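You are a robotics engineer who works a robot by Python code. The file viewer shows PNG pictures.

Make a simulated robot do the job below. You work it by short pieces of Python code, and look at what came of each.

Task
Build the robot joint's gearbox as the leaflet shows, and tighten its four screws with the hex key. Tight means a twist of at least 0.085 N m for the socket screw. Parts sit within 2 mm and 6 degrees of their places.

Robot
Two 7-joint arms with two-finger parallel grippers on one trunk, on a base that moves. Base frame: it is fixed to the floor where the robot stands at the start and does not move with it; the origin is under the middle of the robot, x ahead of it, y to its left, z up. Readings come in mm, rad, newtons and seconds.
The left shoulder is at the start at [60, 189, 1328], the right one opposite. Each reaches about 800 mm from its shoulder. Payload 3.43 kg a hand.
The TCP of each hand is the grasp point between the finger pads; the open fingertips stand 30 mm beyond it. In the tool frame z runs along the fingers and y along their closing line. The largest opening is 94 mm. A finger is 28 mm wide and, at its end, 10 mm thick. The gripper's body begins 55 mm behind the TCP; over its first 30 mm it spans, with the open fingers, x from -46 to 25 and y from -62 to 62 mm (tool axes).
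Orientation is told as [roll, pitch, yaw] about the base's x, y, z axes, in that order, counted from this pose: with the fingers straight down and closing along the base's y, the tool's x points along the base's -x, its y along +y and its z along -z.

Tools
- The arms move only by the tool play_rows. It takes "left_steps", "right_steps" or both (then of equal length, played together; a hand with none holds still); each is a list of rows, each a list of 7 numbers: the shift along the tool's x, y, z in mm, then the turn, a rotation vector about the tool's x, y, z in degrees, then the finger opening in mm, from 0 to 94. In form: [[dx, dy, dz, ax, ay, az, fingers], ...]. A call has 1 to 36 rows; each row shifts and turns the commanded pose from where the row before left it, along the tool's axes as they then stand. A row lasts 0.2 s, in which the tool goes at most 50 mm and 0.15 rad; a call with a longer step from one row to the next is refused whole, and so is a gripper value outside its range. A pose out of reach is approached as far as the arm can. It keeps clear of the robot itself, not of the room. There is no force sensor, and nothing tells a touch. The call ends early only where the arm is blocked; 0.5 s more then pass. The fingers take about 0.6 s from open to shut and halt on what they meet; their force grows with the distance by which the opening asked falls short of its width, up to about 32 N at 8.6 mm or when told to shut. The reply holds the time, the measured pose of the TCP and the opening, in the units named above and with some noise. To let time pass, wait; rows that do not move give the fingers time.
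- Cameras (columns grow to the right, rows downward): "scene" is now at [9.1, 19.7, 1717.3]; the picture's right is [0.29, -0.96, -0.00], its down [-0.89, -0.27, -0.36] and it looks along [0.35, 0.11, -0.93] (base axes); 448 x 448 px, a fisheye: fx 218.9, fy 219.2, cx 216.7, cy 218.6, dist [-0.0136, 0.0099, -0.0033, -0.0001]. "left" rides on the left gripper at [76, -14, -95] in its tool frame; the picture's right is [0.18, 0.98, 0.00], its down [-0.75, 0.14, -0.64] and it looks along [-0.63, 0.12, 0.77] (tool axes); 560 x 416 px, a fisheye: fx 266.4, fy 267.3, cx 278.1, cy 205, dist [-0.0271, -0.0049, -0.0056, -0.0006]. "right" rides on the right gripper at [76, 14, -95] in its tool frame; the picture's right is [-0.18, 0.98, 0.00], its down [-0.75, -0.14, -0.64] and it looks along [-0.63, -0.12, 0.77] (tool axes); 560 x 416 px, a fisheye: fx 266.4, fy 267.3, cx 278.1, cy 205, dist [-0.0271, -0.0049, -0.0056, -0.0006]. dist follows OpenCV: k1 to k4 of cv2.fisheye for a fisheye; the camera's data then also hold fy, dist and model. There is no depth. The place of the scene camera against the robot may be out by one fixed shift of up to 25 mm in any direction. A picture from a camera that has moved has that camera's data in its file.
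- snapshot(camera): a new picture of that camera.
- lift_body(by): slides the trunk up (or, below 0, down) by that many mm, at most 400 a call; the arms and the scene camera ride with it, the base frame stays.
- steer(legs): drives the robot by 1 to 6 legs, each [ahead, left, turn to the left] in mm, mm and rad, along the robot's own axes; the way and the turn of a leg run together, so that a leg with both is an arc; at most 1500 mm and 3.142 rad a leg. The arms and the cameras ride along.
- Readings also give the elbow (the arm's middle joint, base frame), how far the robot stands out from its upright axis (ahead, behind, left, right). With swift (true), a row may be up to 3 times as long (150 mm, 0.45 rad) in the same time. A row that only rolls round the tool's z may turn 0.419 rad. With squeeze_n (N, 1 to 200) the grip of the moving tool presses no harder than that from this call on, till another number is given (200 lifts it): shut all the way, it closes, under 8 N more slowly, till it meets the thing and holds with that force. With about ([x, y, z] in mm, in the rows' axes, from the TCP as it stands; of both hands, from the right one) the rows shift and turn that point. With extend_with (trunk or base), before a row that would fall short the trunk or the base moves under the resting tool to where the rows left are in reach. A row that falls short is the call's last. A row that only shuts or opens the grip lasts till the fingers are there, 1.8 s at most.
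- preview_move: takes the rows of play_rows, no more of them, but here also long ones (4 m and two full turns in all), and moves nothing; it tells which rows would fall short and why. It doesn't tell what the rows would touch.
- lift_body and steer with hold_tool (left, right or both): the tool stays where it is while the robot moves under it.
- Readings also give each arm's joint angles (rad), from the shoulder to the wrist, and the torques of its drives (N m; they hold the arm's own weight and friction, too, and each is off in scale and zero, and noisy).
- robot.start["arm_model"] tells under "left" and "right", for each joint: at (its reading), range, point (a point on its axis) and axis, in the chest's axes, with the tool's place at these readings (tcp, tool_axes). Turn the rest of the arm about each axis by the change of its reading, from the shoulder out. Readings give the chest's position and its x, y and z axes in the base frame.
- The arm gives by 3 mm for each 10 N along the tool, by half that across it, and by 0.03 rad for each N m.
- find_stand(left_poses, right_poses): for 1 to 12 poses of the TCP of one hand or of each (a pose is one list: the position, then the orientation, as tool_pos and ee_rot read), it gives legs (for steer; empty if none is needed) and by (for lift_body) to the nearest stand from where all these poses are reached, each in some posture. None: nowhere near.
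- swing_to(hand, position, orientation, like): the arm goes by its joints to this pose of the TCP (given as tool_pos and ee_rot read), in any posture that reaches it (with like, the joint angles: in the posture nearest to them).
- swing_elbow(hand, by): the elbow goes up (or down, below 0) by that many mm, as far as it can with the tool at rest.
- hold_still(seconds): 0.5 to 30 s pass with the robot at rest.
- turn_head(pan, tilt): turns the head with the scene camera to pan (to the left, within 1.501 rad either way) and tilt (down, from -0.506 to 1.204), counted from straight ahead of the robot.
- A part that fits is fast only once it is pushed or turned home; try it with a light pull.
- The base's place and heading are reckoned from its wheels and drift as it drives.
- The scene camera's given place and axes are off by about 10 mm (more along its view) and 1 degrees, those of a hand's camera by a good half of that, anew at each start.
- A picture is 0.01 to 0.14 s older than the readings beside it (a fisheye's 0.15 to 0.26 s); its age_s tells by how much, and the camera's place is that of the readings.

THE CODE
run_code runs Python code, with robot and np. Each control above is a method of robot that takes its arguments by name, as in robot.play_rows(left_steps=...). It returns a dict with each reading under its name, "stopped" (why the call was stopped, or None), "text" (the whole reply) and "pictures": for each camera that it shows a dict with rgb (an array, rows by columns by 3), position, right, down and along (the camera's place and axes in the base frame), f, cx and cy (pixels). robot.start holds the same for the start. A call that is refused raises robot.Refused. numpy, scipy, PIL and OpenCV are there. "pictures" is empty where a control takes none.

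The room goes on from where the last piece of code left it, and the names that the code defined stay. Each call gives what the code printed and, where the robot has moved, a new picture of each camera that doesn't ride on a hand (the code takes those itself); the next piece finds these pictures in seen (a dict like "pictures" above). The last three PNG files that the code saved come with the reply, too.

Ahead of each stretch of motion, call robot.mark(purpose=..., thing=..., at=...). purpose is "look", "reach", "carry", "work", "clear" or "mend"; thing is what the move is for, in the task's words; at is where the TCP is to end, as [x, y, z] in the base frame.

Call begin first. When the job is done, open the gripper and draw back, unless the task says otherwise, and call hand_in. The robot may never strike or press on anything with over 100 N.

Request:
begin()

```text
The code runs in /workdir/runs/start0.
clock: 0.0
left_tool_pos: [341.1, 77.7, 1198.6]
left_ee_rot: [-0.001, 0.003, -0.002]
left_gripper_width: 94.0
left_joint angles: [-0.375, 0.218, 0.188, 2.176, 0.0, 0.559, 0.375]
left_joint torques: [0.22, -7.81, -6.62, -3.13, 0.09, 0.0, 0.0]
left_elbow: [180.5, 143.7, 1615.4]
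right_tool_pos: [317.0, -265.0, 1176.5]
right_ee_rot: [-0.001, 0.001, 0.0]
right_gripper_width: 94.0
right_joint angles: [0.29, 0.101, 0.377, 2.22, 0.0, 0.443, -0.29]
right_joint torques: [-0.06, -9.96, -8.55, -4.78, 0.09, 0.12, -0.05]
right_elbow: [172.9, -223.5, 1609.7]
trunk travel left (down, up): [-900.0, 90.0]
robot x, y, heading: [2.0, -0.1, -0.004]
stands out: [394.0, 230.0, 273.0, 328.0]
chest position: [1.4, 0.2, 1326.0]
chest axes: [[1.0, 0.0, -0.001], [0.0, 1.0, 0.0005], [0.001, -0.0005, 1.0]]
head pan, tilt: [0.297, 1.201]
at 0 s; pictures: scene
```

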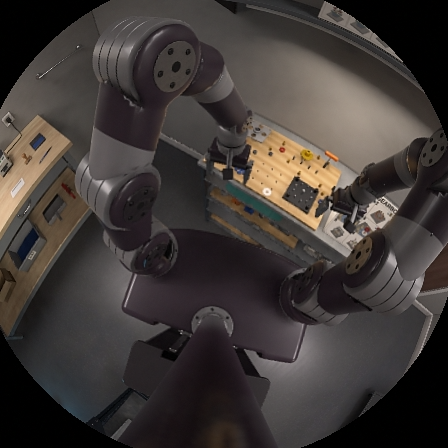

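```python
from PIL import Image
import cv2, json
def save(p, name, s=2, crop=None):
    im = p['rgb'] if isinstance(p, dict) else p
    if crop is not None:
        x0,y0,x1,y1=crop; im=im[y0:y1,x0:x1]
    Image.fromarray(im).resize((im.shape[1]*s, im.shape[0]*s), Image.BICUBIC).save(name)
print(robot.start.keys())
print(robot.start['arm_model'])
L=robot.snapshot(camera='left'); R=robot.snapshot(camera='right'); S=robot.snapshot(camera='scene')
print(L.keys()); print({k:v for k,v in L['pictures']['left'].items() if k!='rgb'})
print({k:v for k,v in S['pictures']['scene'].items() if k!='rgb'})
save(L['pictures']['left'],'l.png'); save(R['pictures']['right'],'r.png'); save(S['pictures']['scene'],'s.png',5,(190,90,410,290))
print(L['text'])
```

```text
dict_keys(['stopped', 'text', 'clock', 'left_tool_pos', 'left_ee_rot', 'left_gripper_width', 'left_joint angles', 'left_joint torques', 'left_elbow', 'right_tool_pos', 'right_ee_rot', 'right_gripper_width', 'right_joint angles', 'right_joint torques', 'right_elbow', 'trunk travel left (down, up)', 'robot x, y, heading', 'stands out', 'chest position', 'chest axes', 'head pan, tilt', 'pictures', 'arm_model'])
{'left': {'at': [-0.37594, 0.21729, 0.18797, 2.1773, 0.0, 0.55903, 0.37594], 'range': [[-2.25147, 2.25147], [-0.31416, 2.70526], [-0.45379, 1.65806], [0.03491, 2.56563], [-2.86234, 2.86234], [-2.00713, 0.95993], [-3.00197, 3.00197]], 'point': [[58.8, 189.4, -99.6], [58.7, 189.5, 0.4], [90.4, 177.0, 155.4], [178.1, 142.4, 287.8], [248.2, 114.7, 232.9], [339.1, 78.8, 77.0], [339.2, 78.8, 7.0]], 'axis': [[-0.001, 0.0005, 1.0], [0.3671, 0.9302, -0.0001], [0.3671, 0.9302, -0.0001], [0.3671, 0.9302, -0.0001], [-0.4942, 0.1951, 0.8472], [0.3672, 0.9302, -0.0001], [-0.001, 0.0005, 1.0]], 'slides': [False, False, False, False, False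, False, False], 'tcp': [339.3, 78.7, -128.0], 'tool_axes': [[-1.0, 0.0001, -0.001], [0.0001, 1.0, -0.0005], [0.001, -0.0005, -1.0]]}, 'right': {'at': [0.28903, 0.10123, 0.37682, 2.21988, -0.00017, 0.44401, -0.28903], 'range': [[-2.25147, 2.25147], [-0.31416, 2.70526], [-0.45379, 1.65806], [0.03491, 2.56563], [-2.86234, 2.86234], [-2.00713, 0.95993], [-3.00197, 3.00197]], 'point': [[58.8, -188.2, -99.4], [58.7, -188.2, 0.6], [73.9, -192.7, 158.5], [173.3, -222.2, 283.7], [239.0, -241.7, 220.5], [314.9, -264.3, 54.4], [314.9, -264.4, -15.6]], 'axis': [[0.001, -0.0005, -1.0], [0.285, 0.9585, -0.0002], [0.285, 0.9585, -0.0002], [0.285, 0.9585, -0.0002], [0.4125, -0.1228, -0.9026], [0.2849, 0.9586, -0.0003], [0.0009, -0.0005, -1.0]], 'slides': [False, False, False, False, False, False, False], 'tcp': [315.1, -264.4, -150.6], 'tool_axes': [[-1.0, -0.0001, -0.0009], [-0.0001, 1.0, -0.0005], [0.0009, -0.0005, -1.0]]}}
dict_keys(['stopped', 'text', 'taken', 'pictures'])
{'position': array([ 264.7,   62.3, 1293.7]), 'right': array([-1.846e-01,  9.828e-01, -5.000e-04]), 'down': array([0.7544, 0.1421, 0.6409]), 'along': array([ 0.6299,  0.118 , -0.7676]), 'f': 266.4, 'cx': 278.1, 'cy': 205.0, 'fy': 267.3, 'dist': array([-0.0271, -0.0049, -0.0056, -0.0006]), 'model': 'fisheye', 'age_s': 0.23}
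{'position': array([   9.1,   19.7, 1717.3]), 'right': array([ 2.926e-01, -9.562e-01, -8.000e-04]), 'down': array([-0.8916, -0.2725, -0.3616]), 'along': array([ 0.3456,  0.1065, -0.9323]), 'f': 218.9, 'cx': 216.7, 'cy': 218.6, 'fy': 219.2, 'dist': array([-0.0136,  0.0099, -0.0033, -0.0001]), 'model': 'fisheye', 'age_s': 0.216}
taken
at 0 s; pictures: l.png, r.png, s.png
```

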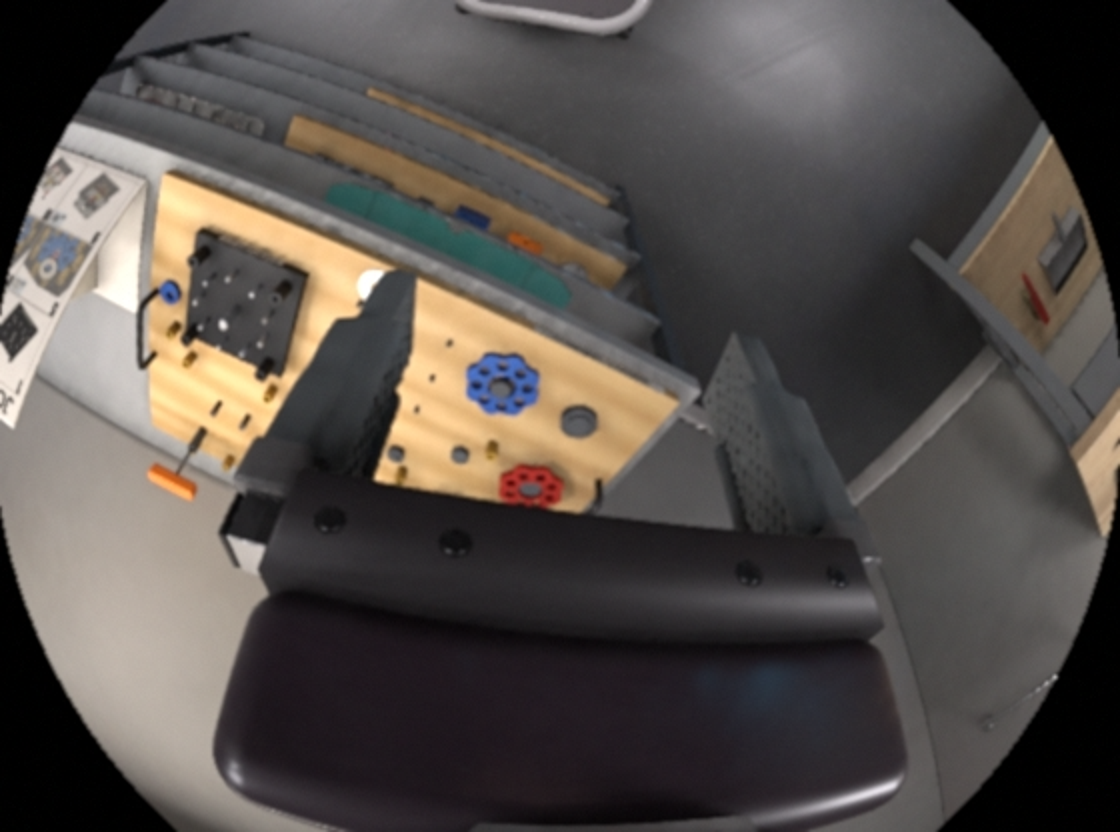

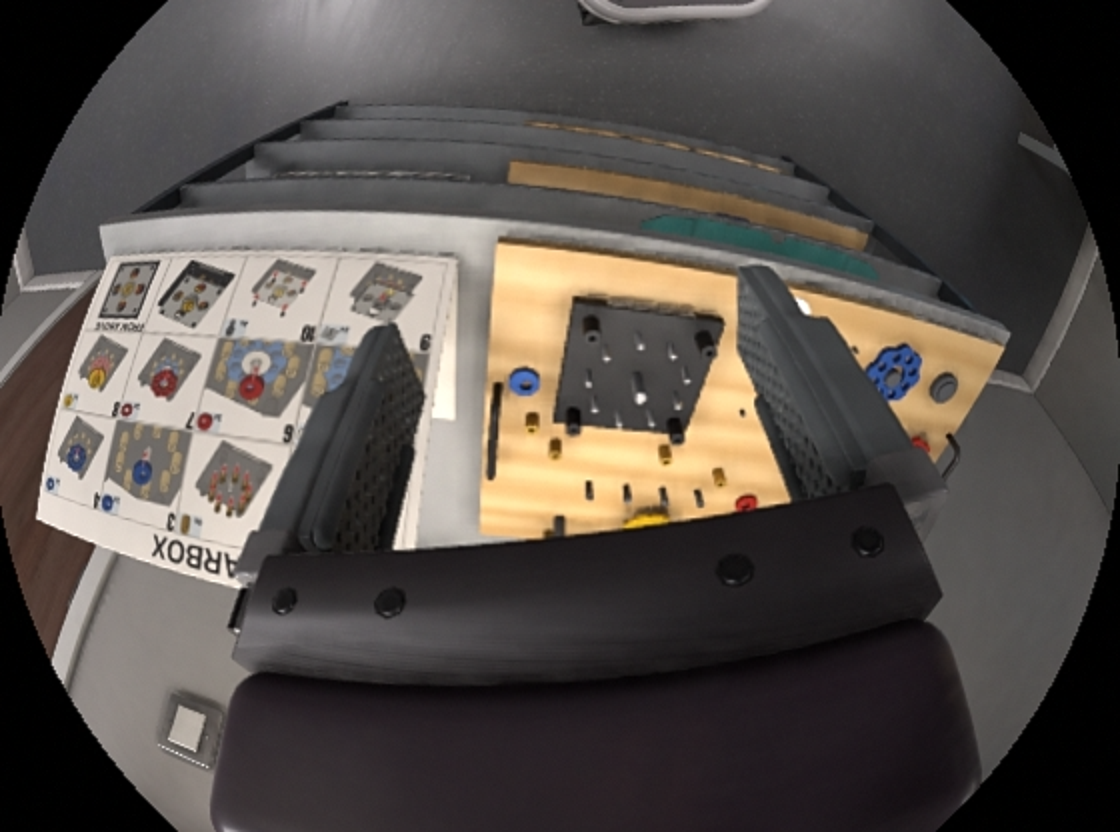

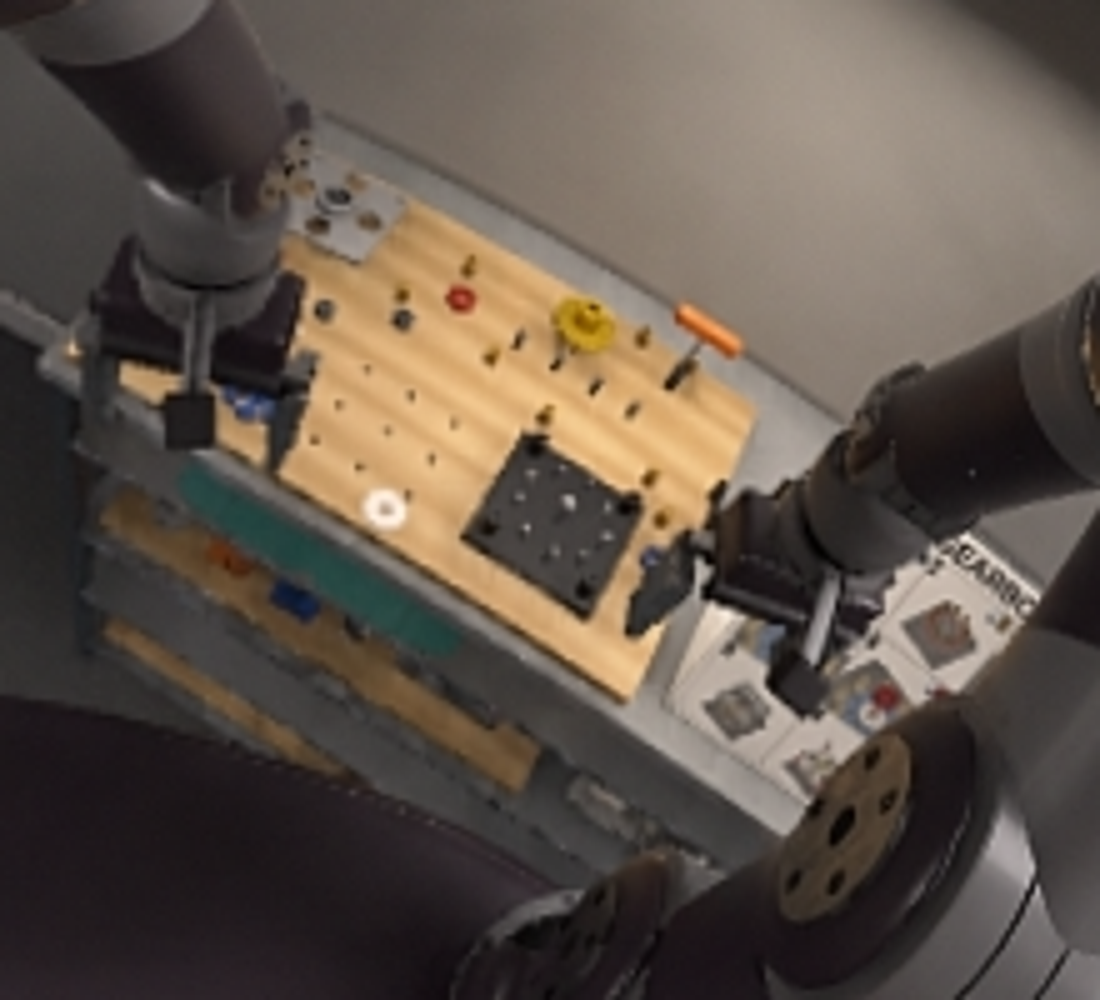

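```python
from scipy.spatial.transform import Rotation as Rot
from scipy.optimize import least_squares
from PIL import ImageDraw
np.set_printoptions(precision=2, suppress=True, linewidth=150)
def proj(p, P):
    P=np.asarray(P,float); d=P-p['position']
    x=d@p['right']; y=d@p['down']; z=d@p['along']
    r=np.hypot(x,y)+1e-12; th=np.arctan2(r,z); k=p['dist']
    td=th*(1+k[0]*th**2+k[1]*th**4+k[2]*th**6+k[3]*th**8)
    return np.stack([p['f']*td*x/r+p['cx'], p['fy']*td*y/r+p['cy']],-1)
def ray(p, uv):
    uv=np.asarray(uv,float); x=(uv[...,0]-p['cx'])/p['f']; y=(uv[...,1]-p['cy'])/p['fy']
    td=np.hypot(x,y)+1e-12; th=td.copy(); k=p['dist']
    for i in range(12):
        th=td/(1+k[0]*th**2+k[1]*th**4+k[2]*th**6+k[3]*th**8)
    s=np.sin(th)/td
    return (x*s)[...,None]*p['right']+(y*s)[...,None]*p['down']+np.cos(th)[...,None]*p['along']
def hit(p,uv,z):
    d=ray(p,uv); t=(z-p['position'][2])/d[...,2]
    return p['position']+t[...,None]*d
def tri(obs):
    A=np.zeros((3,3)); b=np.zeros(3)
    for p,uv in obs:
        d=ray(p,uv); M=np.eye(3)-np.outer(d,d); A+=M; b+=M@p['position']
    X=np.linalg.solve(A,b)
    return X,[np.round(proj(p,X)-uv,1) for p,uv in obs]
def snap(c, n=1):
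    ps=[robot.snapshot(camera=c)['pictures'][c] for i in range(n)]
    p=dict(ps[-1]); p['rgb']=np.mean([q['rgb'].astype(float) for q in ps],0).round().astype(np.uint8)
    return p
def ortho(p, z, xr, yr, res=0.5):
    # picture up = +x, picture left = +y
    xs=np.arange(xr[1],xr[0],-res); ys=np.arange(yr[1],yr[0],-res)
    X,Y=np.meshgrid(xs,ys,indexing='ij')
    uv=proj(p,np.stack([X,Y,np.full_like(X,z)],-1)).astype(np.float32)
    return cv2.remap(p['rgb'],uv[...,0],uv[...,1],cv2.INTER_CUBIC)
def view(p, target, fov=40, n=900, up=None):
    a=np.asarray(target,float)-p['position']; a/=np.linalg.norm(a)
    up=np.array([1,0,1.]) if up is None else np.array(up,float)
    r=np.cross(a,up); r/=np.linalg.norm(r); d=np.cross(a,r)
    t=np.tan(np.radians(fov/2)); g=np.linspace(-t,t,n); U,V=np.meshgrid(g,g)
    uv=proj(p,p['position']+100*(a+U[...,None]*r+V[...,None]*d)).astype(np.float32)
    return cv2.remap(p['rgb'],uv[...,0],uv[...,1],cv2.INTER_CUBIC)
l0=snap('left',6); r0=snap('right',6); s0=snap('scene',6)
def u2(x,y,s=2,o=(0,0)): return np.array([(x+.5)/s-.5+o[0],(y+.5)/s-.5+o[1]])
for nm,a,b,c in [('corner',(166,173),(498,238),(628,700)),('blue small',(169,292),(524,380),(650,556)),('shaft',(223,325),(641,397),(570,503)),('blue disc',(502,386),(895,376),None),('grey',(579,421),(944,386),None)]:
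    o=[(l0,u2(*a)),(r0,u2(*b))]
    print(nm,tri(o))
    if c: print('   ',tri(o+[(s0,u2(*c,5,(190,90)))]))
```

```text
corner (array([ 403.29, -335.47,  823.32]), [array([ 0.1, -0.5]), array([0. , 0.6])])
    (array([ 405.16, -328.49,  834.19]), [array([-0.5,  1.7]), array([3.5, 3. ]), array([0.3, 2.4])])
blue small (array([ 547.72, -343.02,  839.02]), [array([-0.2,  0.7]), array([-0. , -0.8])])
    (array([ 550.83, -335.51,  844.93]), [array([0.9, 3.3]), array([3.8, 1.6]), array([1.3, 3. ])])
shaft (array([ 551.38, -230.95,  888.01]), [array([-0.3,  0.7]), array([ 0. , -0.9])])
    (array([ 556.35, -228.77,  887.84]), [array([1. , 2.8]), array([1.4, 1. ]), array([0.6, 1.9])])
blue disc (array([601.3 ,  67.56, 856.84]), [array([-0.1, -0. ]), array([0.1, 0. ])])
grey (array([633.3 , 156.08, 854.63]), [array([ 0. , -0.6]), array([0.1, 0.6])])
at 0 s; pictures: none, as the robot has not moved
```

```python
ims=[ortho(p,845,(300,950),(-750,350),1) for p in (s0,l0,r0)]
Image.fromarray(np.vstack(ims)).save('o.png')
Image.fromarray(view(r0,(400,-550,880),70,1200)).save('v.png')
```

```text
at 0 s; pictures: o.png, v.png
```

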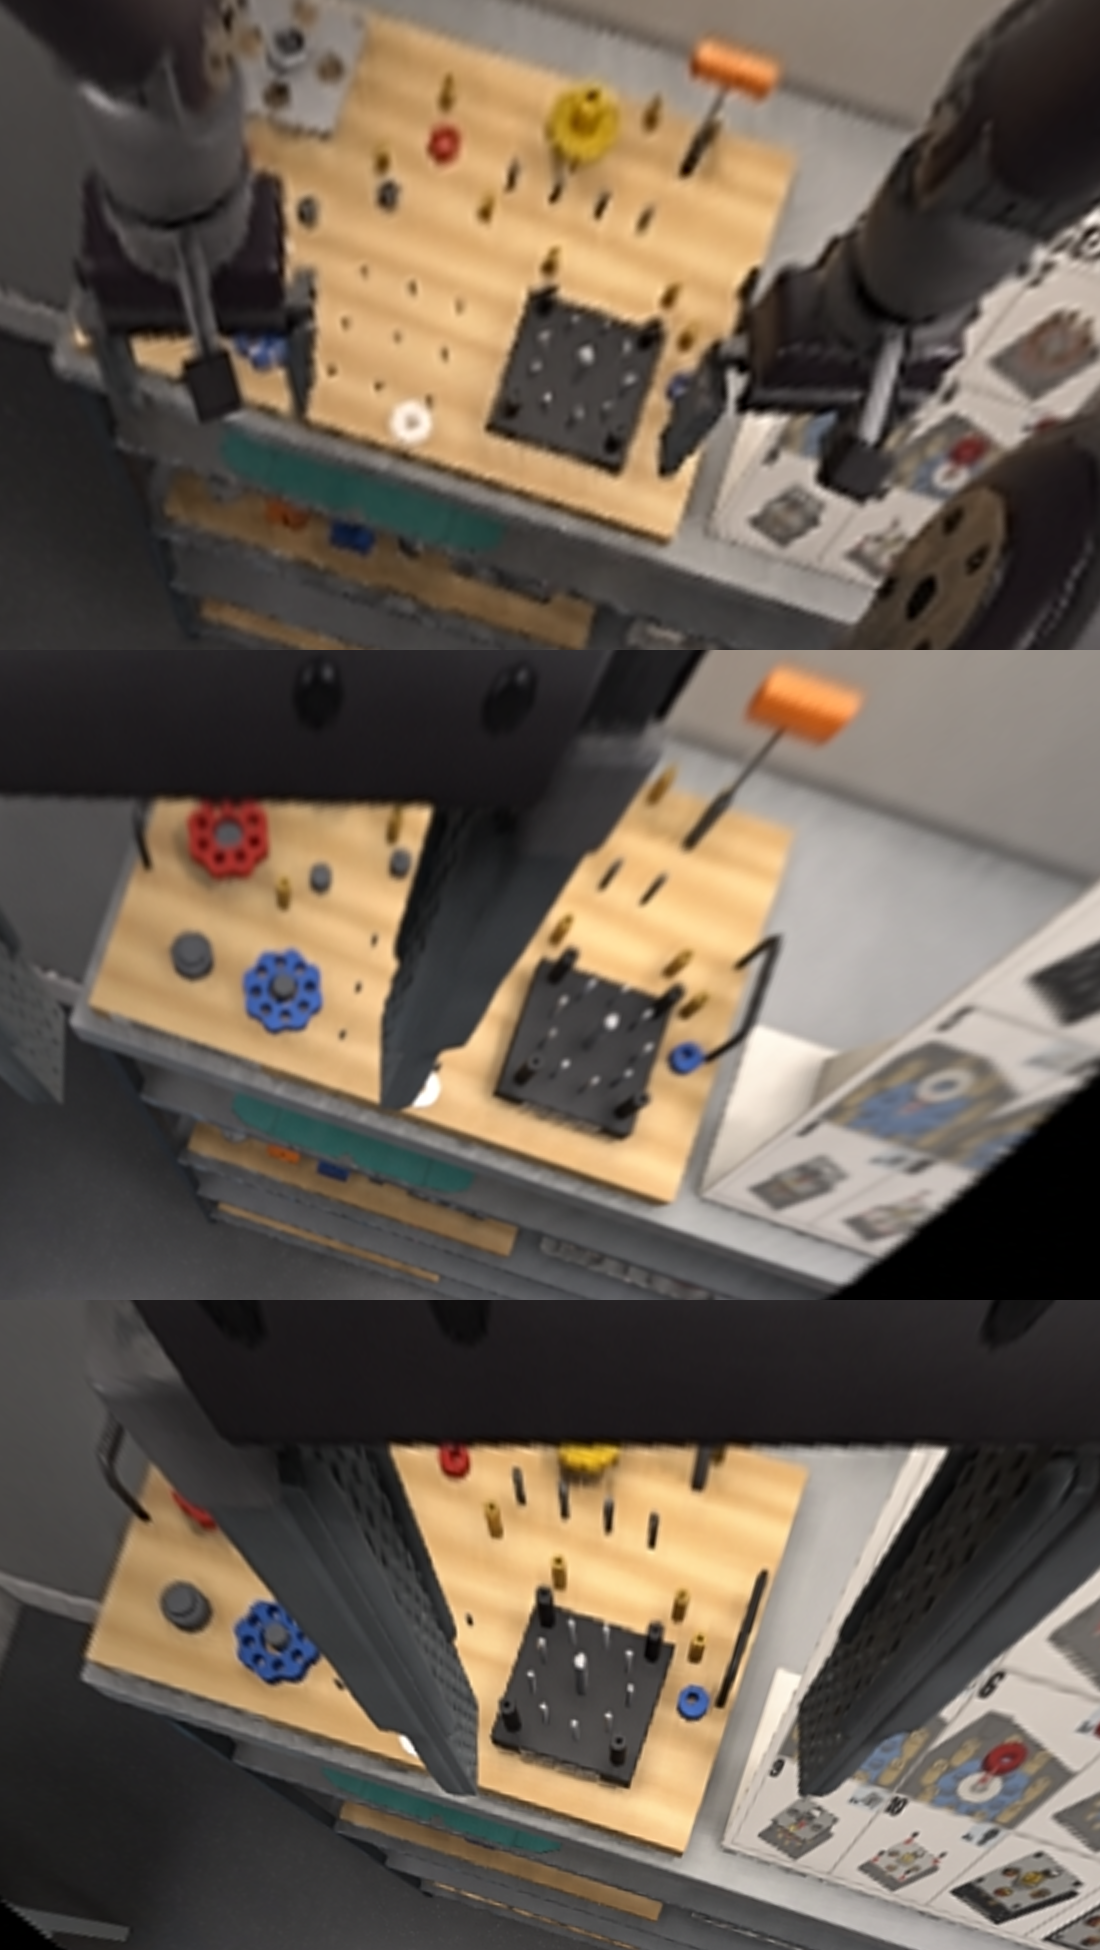

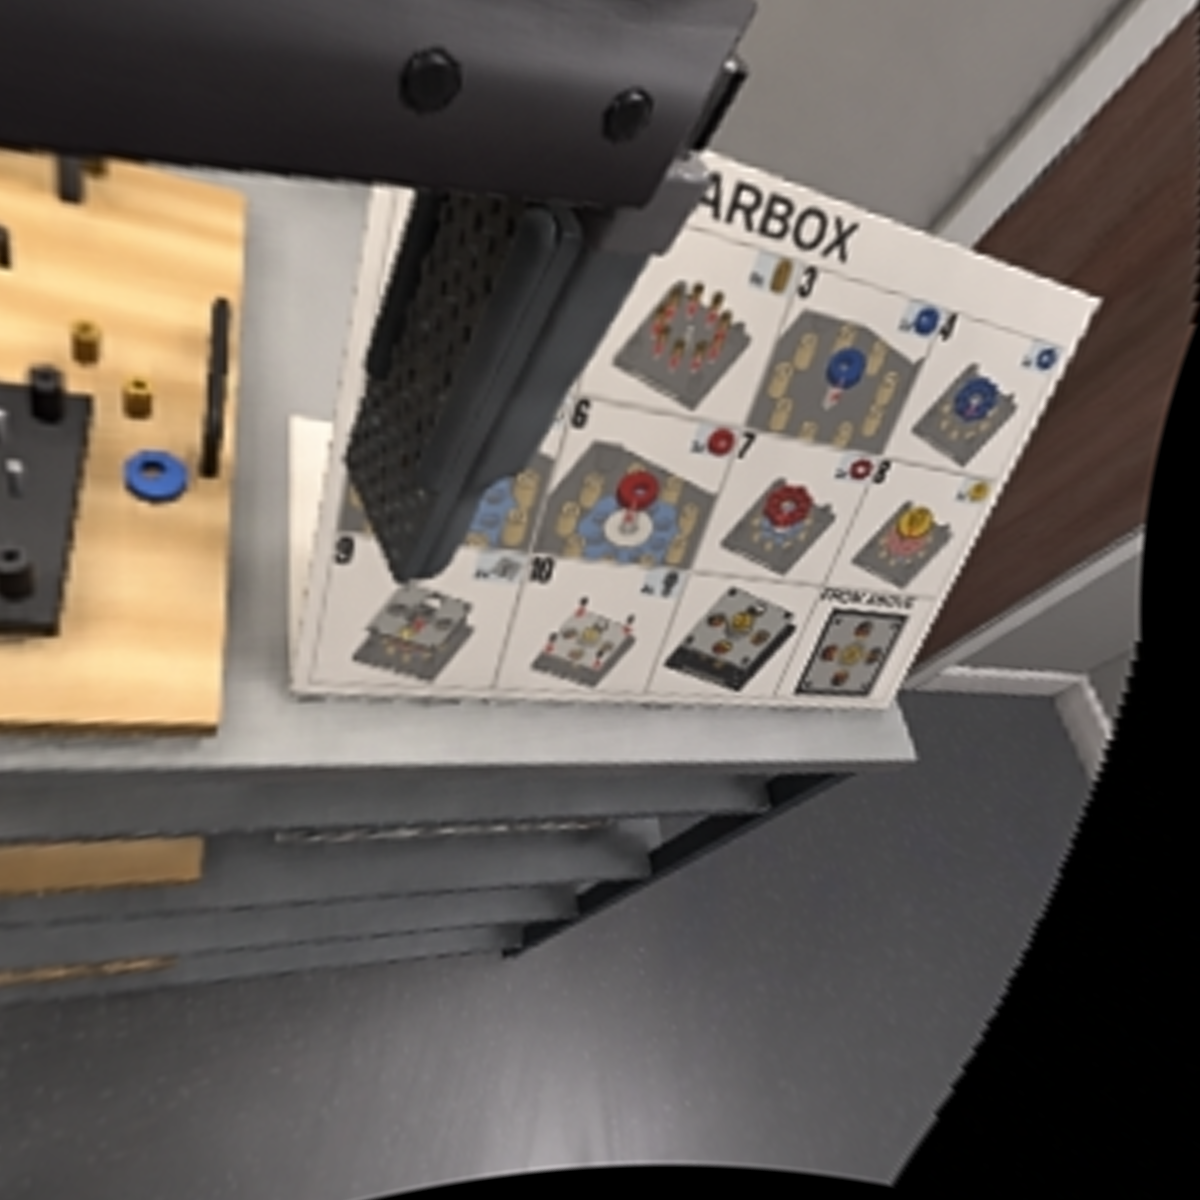

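```python
print(tri([(l0,u2(460,5)),(r0,u2(582,8))]), tri([(l0,u2(632,32)),(r0,u2(752,15))]))
for z in (0,100,200,300): print(z,hit(l0,u2(590,33),z),hit(r0,u2(630,24),z))
# bench edge
for z in (820,835): print(z,hit(r0,u2(100,227),z),hit(r0,u2(490,218),z),hit(r0,u2(1008,330),z),hit(l0,u2(700,392),z),hit(l0,u2(160,140),z))
print(tri([(l0,u2(699,389)),(r0,u2(1010,331))]), tri([(l0,u2(682,400)),(r0,u2(1002,345))]))
ps=[robot.snapshot(camera='right')['pictures']['right'] for i in range(6)]
for p in ps: print(p['position'],np.round(p['along']*1000,1),p['age_s'])
print(np.std([p['rgb'].astype(float) for p in ps],0).mean())
save(l0,'l.png'); save(s0,'s.png',3)
```

```text
(array([ 176.26, -178.91,  -19.65]), [array([ 0.4, -3.2]), array([0.8, 3.3])]) (array([198.61, 226.59, -36.91]), [array([-0.4,  0.7]), array([ 0.1, -0.8])])
0 [221.6  130.28   0.  ] [214.78 -81.55   0.  ]
100 [224.93 125.03 100.  ] [216.86 -94.89 100.  ]
200 [228.26 119.77 200.  ] [ 218.94 -108.23  200.  ]
300 [231.59 114.52 300.  ] [ 221.02 -121.57  300.  ]
820 [ 236.69 -796.87  820.  ] [ 382.86 -338.41  820.  ] [585.07 291.83 820.  ] [595.51 292.72 820.  ] [ 365.89 -345.96  820.  ]
835 [ 236.84 -778.71  835.  ] [ 378.14 -335.5   835.  ] [573.63 273.76 835.  ] [585.03 285.42 835.  ] [ 362.69 -333.04  835.  ]
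(array([579.61, 282.69, 833.46]), [array([ 0.1, -1. ]), array([0.2, 0.9])]) (array([595.08, 266.02, 839.24]), [array([-0. , -0.6]), array([0.1, 0.5])])
[ 241.2 -251.1 1270.9] [ 629.3 -119.8 -767.9] 0.193
[ 241.2 -251.1 1270.9] [ 629.3 -119.8 -767.9] 0.193
[ 241.2 -251.1 1270.9] [ 629.3 -119.8 -767.9] 0.193
[ 241.2 -251.1 1270.9] [ 629.3 -119.8 -767.9] 0.193
[ 241.2 -251.1 1270.9] [ 629.3 -119.8 -767.9] 0.193
[ 241.2 -251.1 1270.9] [ 629.3 -119.8 -767.9] 0.193
4.146711234693935
at 0 s; pictures: l.png, s.png
```

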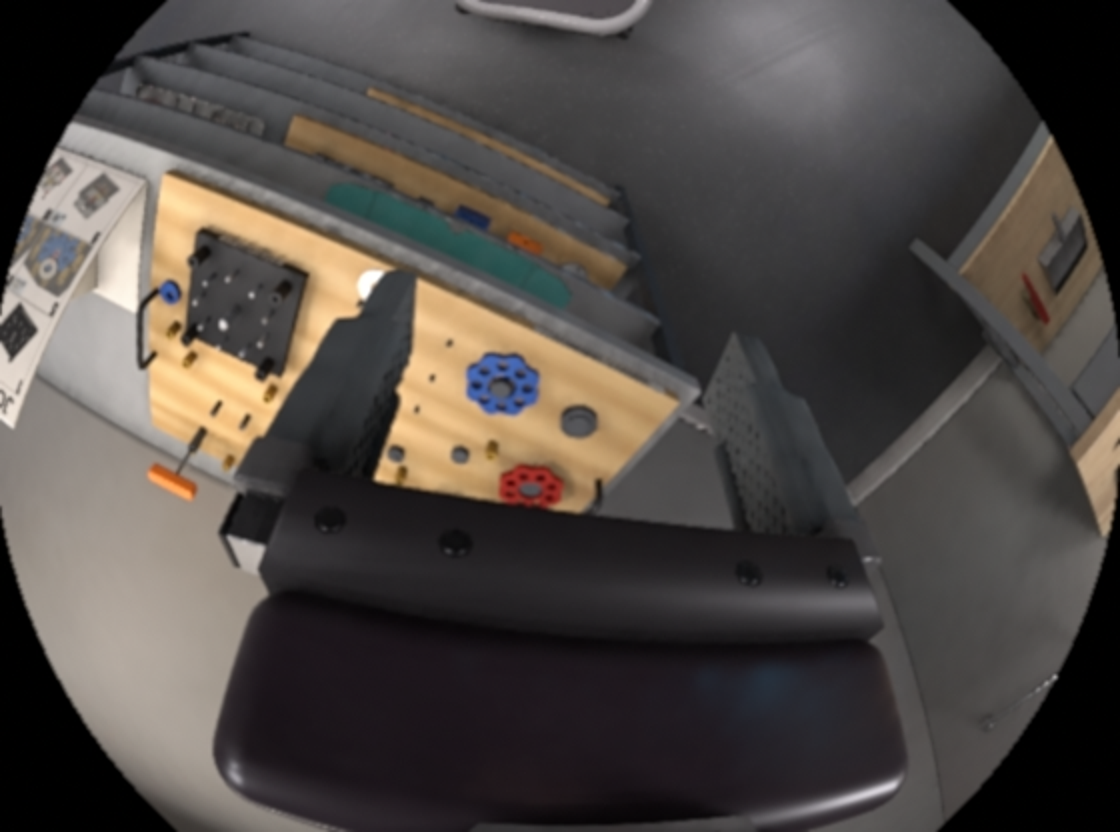

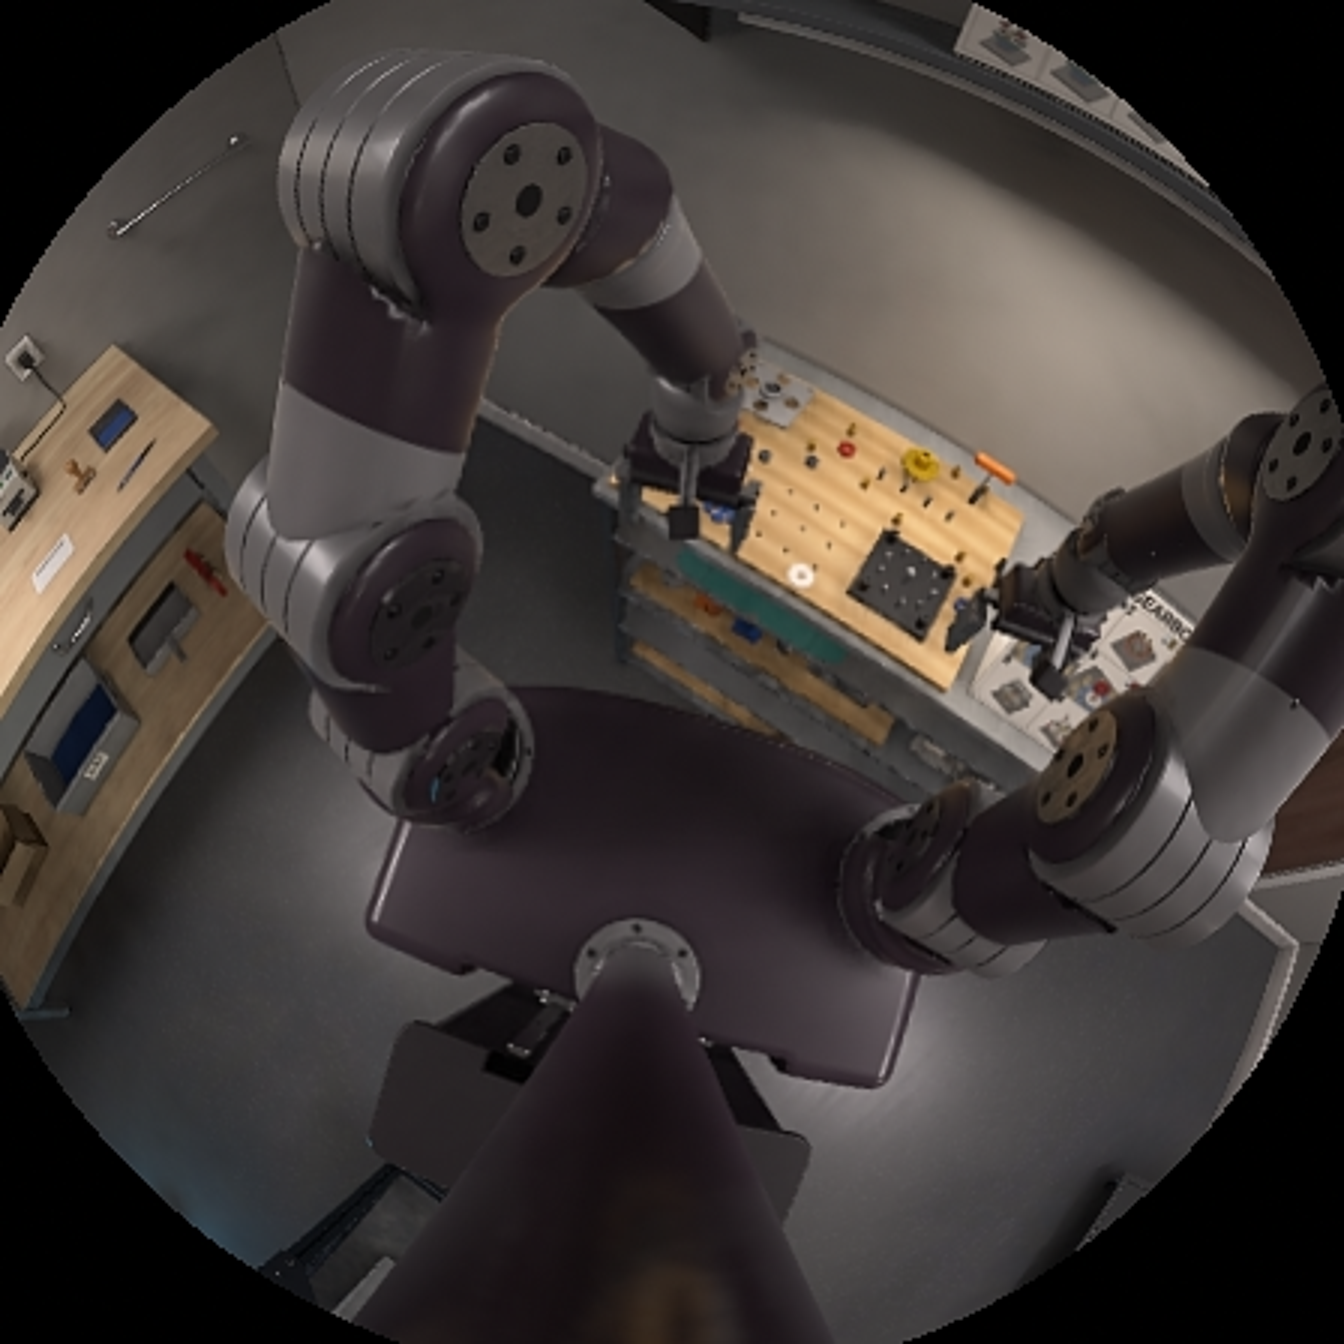

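```python
nn=np.array([np.cos(np.radians(18)),-np.sin(np.radians(18)),0]); tt=np.array([np.sin(np.radians(18)),np.cos(np.radians(18)),0])
for p,uv in [(l0,(622,186)),(r0,(790,157)),(r0,(340,101)),(l0,(240,33))]:
    X=hit(p,u2(*uv),0); print(X,X@nn,X@tt)
X,e=tri([(l0,u2(368,90)),(r0,u2(530,124))]); print(X,X@nn,e)
X,e=tri([(l0,u2(293,117)),(r0,u2(511,163))]); print(X,X@nn,e)
Image.fromarray(view(s0,s0['position']+ray(s0,np.array([350,25.])),45,900,up=(0,0,1))).save('v.png')
Image.fromarray(view(l0,(450,0,400),70,1000)).save('v2.png')
```

```text
[588.67 286.71   0.  ] 471.2612049367284 454.58484509972703
[579.79 278.87   0.  ] 465.23431839857955 444.3807098185589
[ 236.29 -782.59    0.  ] 466.55593216786326 -671.2665406433181
[ 249.03 -761.76    0.  ] 472.2417425147536 -647.5259609591408
[ 414.97 -344.48   75.18] 501.1061732557142 [array([ 0.1, -0.4]), array([0. , 0.4])]
[ 418.91 -358.06  439.37] 509.05020483524606 [array([ 0.1, -0.4]), array([0. , 0.4])]
at 0 s; pictures: v.png, v2.png
```

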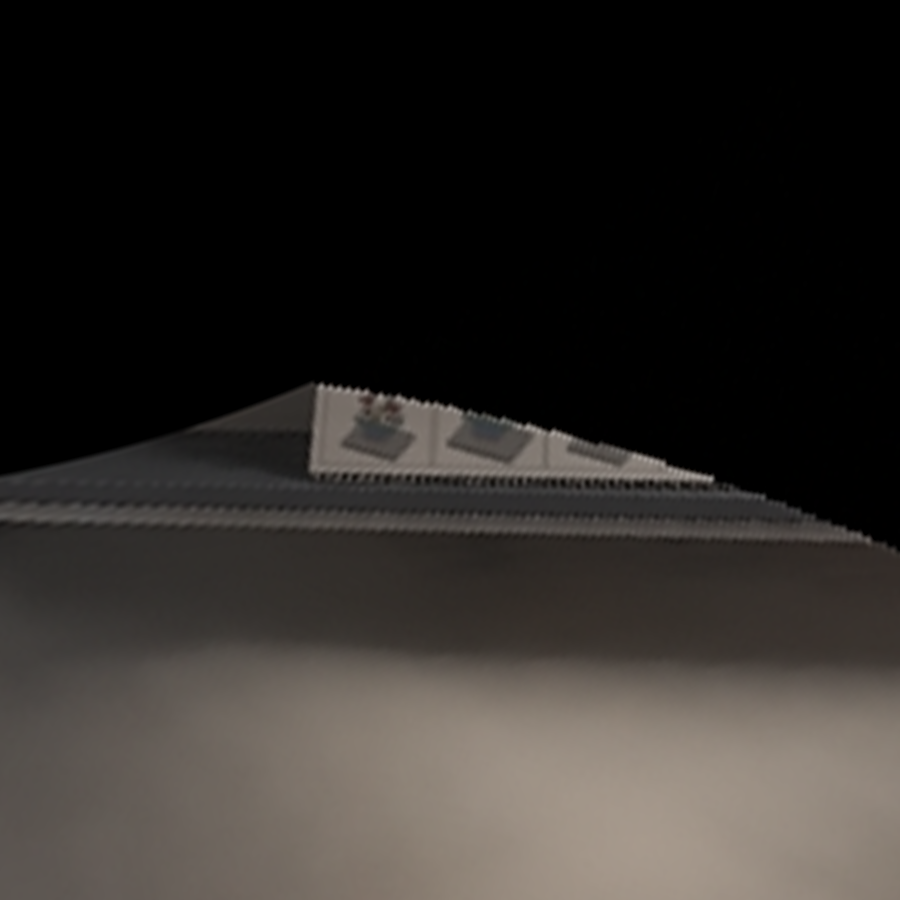

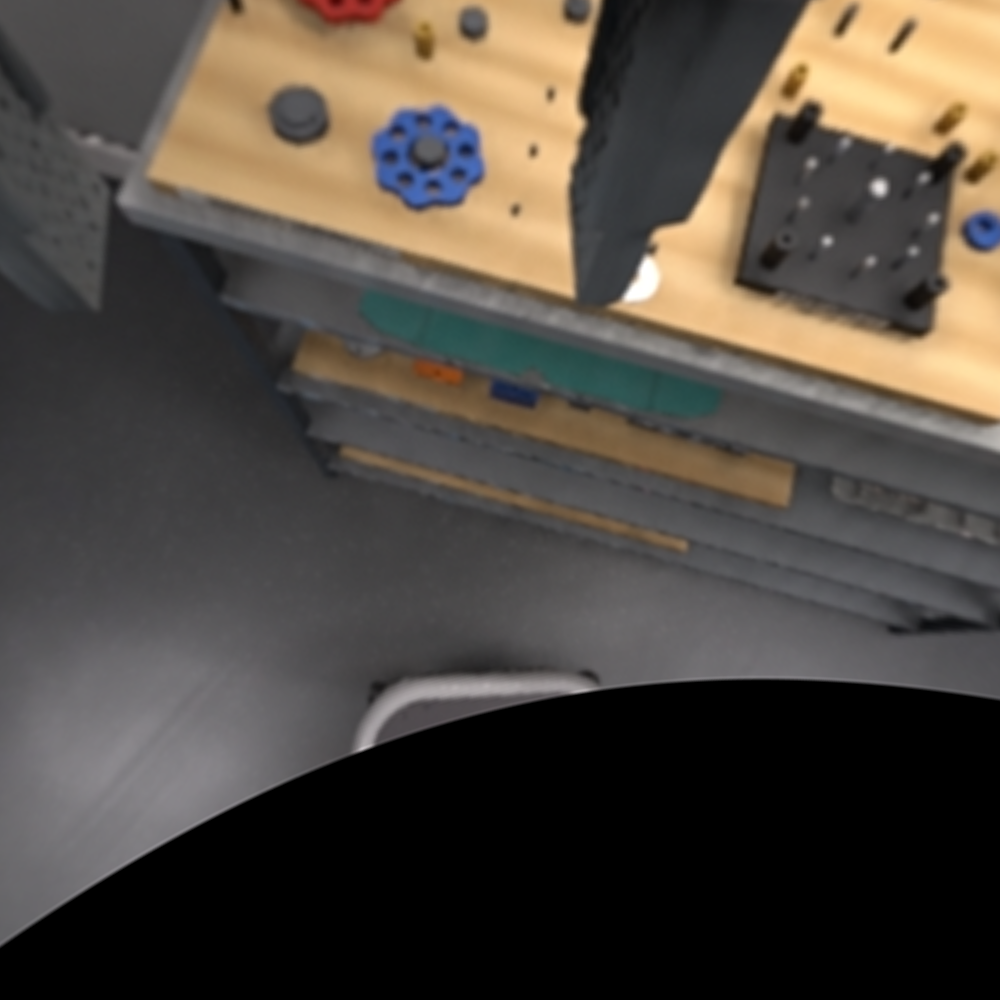

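```python
X=hit(s0,u2(530,440,3),0); print('wall',X,X@nn)
X=hit(s0,u2(800,362,3),833); print('bench back',X,X@nn)
def hitn(p,uv,n):
    d=ray(p,uv); t=(n-p['position']@nn)/(d@nn); X=p['position']+t*d; return np.array([X@nn,X@tt,X[2]])
for nm,uv in [('bracket low',(708,40)),('bracket',(650,2)),('shelf l',(740,18)),('shelf low edge',(1000,100)),('shelf top edge',(1000,82)),('leaf',(957,52))]:
    print(nm,[hitn(s0,u2(*uv,3),n) for n in (464,600,750,950)])
save(s0,'s.png',6,(200,0,430,110))
```

```text
wall [1282.55  842.8     0.  ] 959.3394192223357
bench back [1013.39   22.79  833.  ] 956.7451908660839
bracket low [array([ 464.  ,  294.39, 1578.22]), array([ 600.  ,  374.81, 1537.23]), array([ 750.  ,  463.51, 1492.02]), array([ 950.  ,  581.77, 1431.74])]
bracket [array([ 464. ,  345.9, 1604.2]), array([ 600.  ,  441.49, 1570.86]), array([ 750.  ,  546.93, 1534.09]), array([ 950.  ,  687.51, 1485.07])]
shelf l [array([ 464.  ,  269.46, 1602.29]), array([ 600.  ,  342.53, 1568.39]), array([ 750.  ,  423.12, 1531.01]), array([ 950.  ,  530.57, 1481.16])]
shelf low edge [array([ 464.  ,   82.  , 1602.31]), array([ 600.  ,   99.82, 1568.42]), array([ 750.  ,  119.48, 1531.04]), array([ 950.  ,  145.68, 1481.2 ])]
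shelf top edge [array([ 464.  ,   85.5 , 1614.76]), array([ 600.  ,  104.35, 1584.54]), array([ 750.  ,  125.13, 1551.21]), array([ 950.  ,  152.85, 1506.77])]
leaf [array([ 464.  ,  116.53, 1623.46]), array([ 600.  ,  144.53, 1595.8 ]), array([ 750.  ,  175.41, 1565.29]), array([ 950.  ,  216.57, 1524.62])]
at 0 s; pictures: s.png
```

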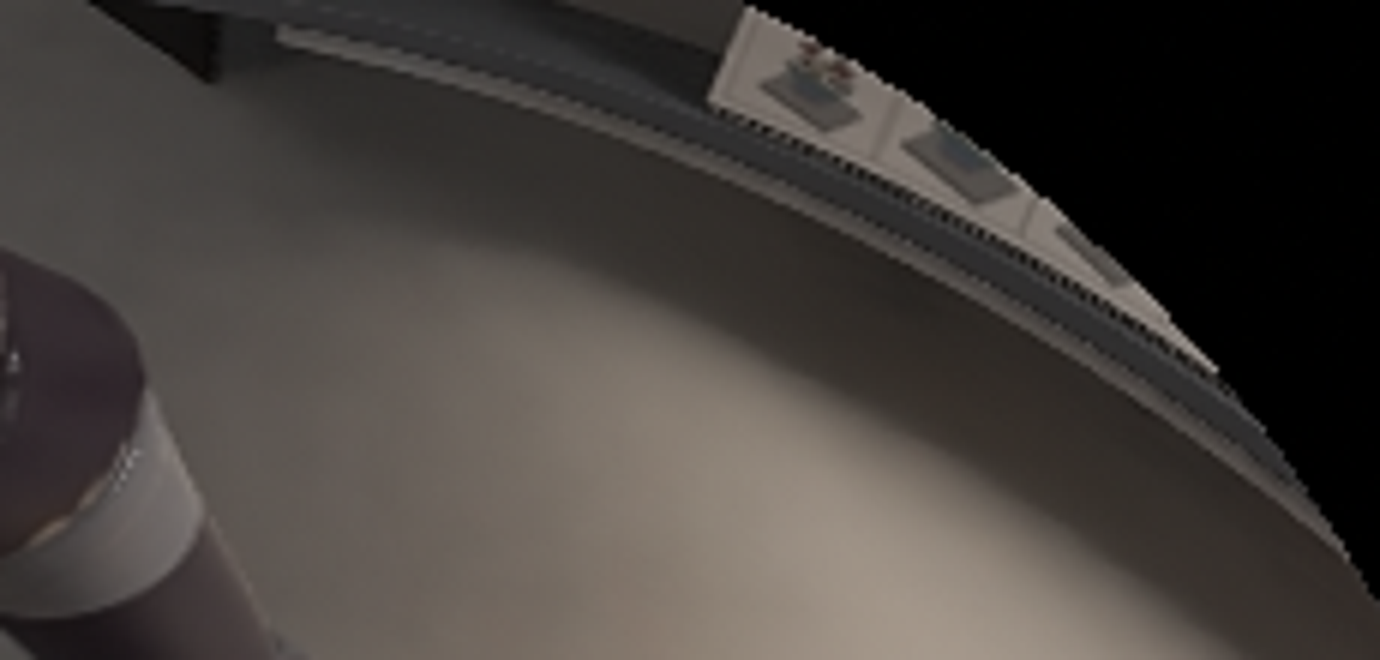

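```python
D=210*nn+90*tt-np.array([2,0,0]); a=0.155+0.004
v=np.array([np.cos(a)*D[0]-np.sin(a)*D[1], np.sin(a)*D[0]+np.cos(a)*D[1]])/0.996
print(v)
robot.mark(purpose='reach',thing='the gearbox parts on the bench',at=list(map(float,527*nn-175*tt+[0,0,1176])))
st=robot.steer(legs=[[float(v[0]),float(v[1]),-0.310]])
print(st['text'])
l1=snap('left',6); r1=snap('right',6); s1=snap('scene',6)
save(l1,'l.png'); save(r1,'r.png'); save(s1,'s.png',3)
```

```text
[220.29  56.37]
clock: 2.2
left_tool_pos: [575.0, -12.0, 1197.8]
left_ee_rot: [0.001, 0.004, -0.319]
left_gripper_width: 94.0
left_joint angles: [-0.375, 0.218, 0.187, 2.176, 0.0, 0.562, 0.375]
left_joint torques: [0.21, -8.4, -6.57, -3.06, 0.1, -0.03, -0.01]
left_elbow: [439.1, 100.8, 1616.1]
right_tool_pos: [443.4, -330.1, 1176.0]
right_ee_rot: [0.001, 0.002, -0.313]
right_gripper_width: 94.0
right_joint angles: [0.288, 0.101, 0.377, 2.218, 0.0, 0.447, -0.29]
right_joint torques: [-0.04, -10.56, -8.62, -4.53, 0.08, 0.16, -0.04]
right_elbow: [320.7, -246.2, 1610.8]
trunk travel left (down, up): [-900.0, 90.0]
robot x, y, heading: [227.2, 22.7, -0.316]
stands out: [396.0, 250.0, 273.0, 327.0]
chest position: [226.9, 17.9, 1327.1]
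chest axes: [[0.9502, -0.3115, -0.0024], [0.3115, 0.9502, 0.0004], [0.0021, -0.0011, 1.0]]
head pan, tilt: [0.297, 1.201]
at 2 s; pictures: scene, l.png, r.png, s.png
```

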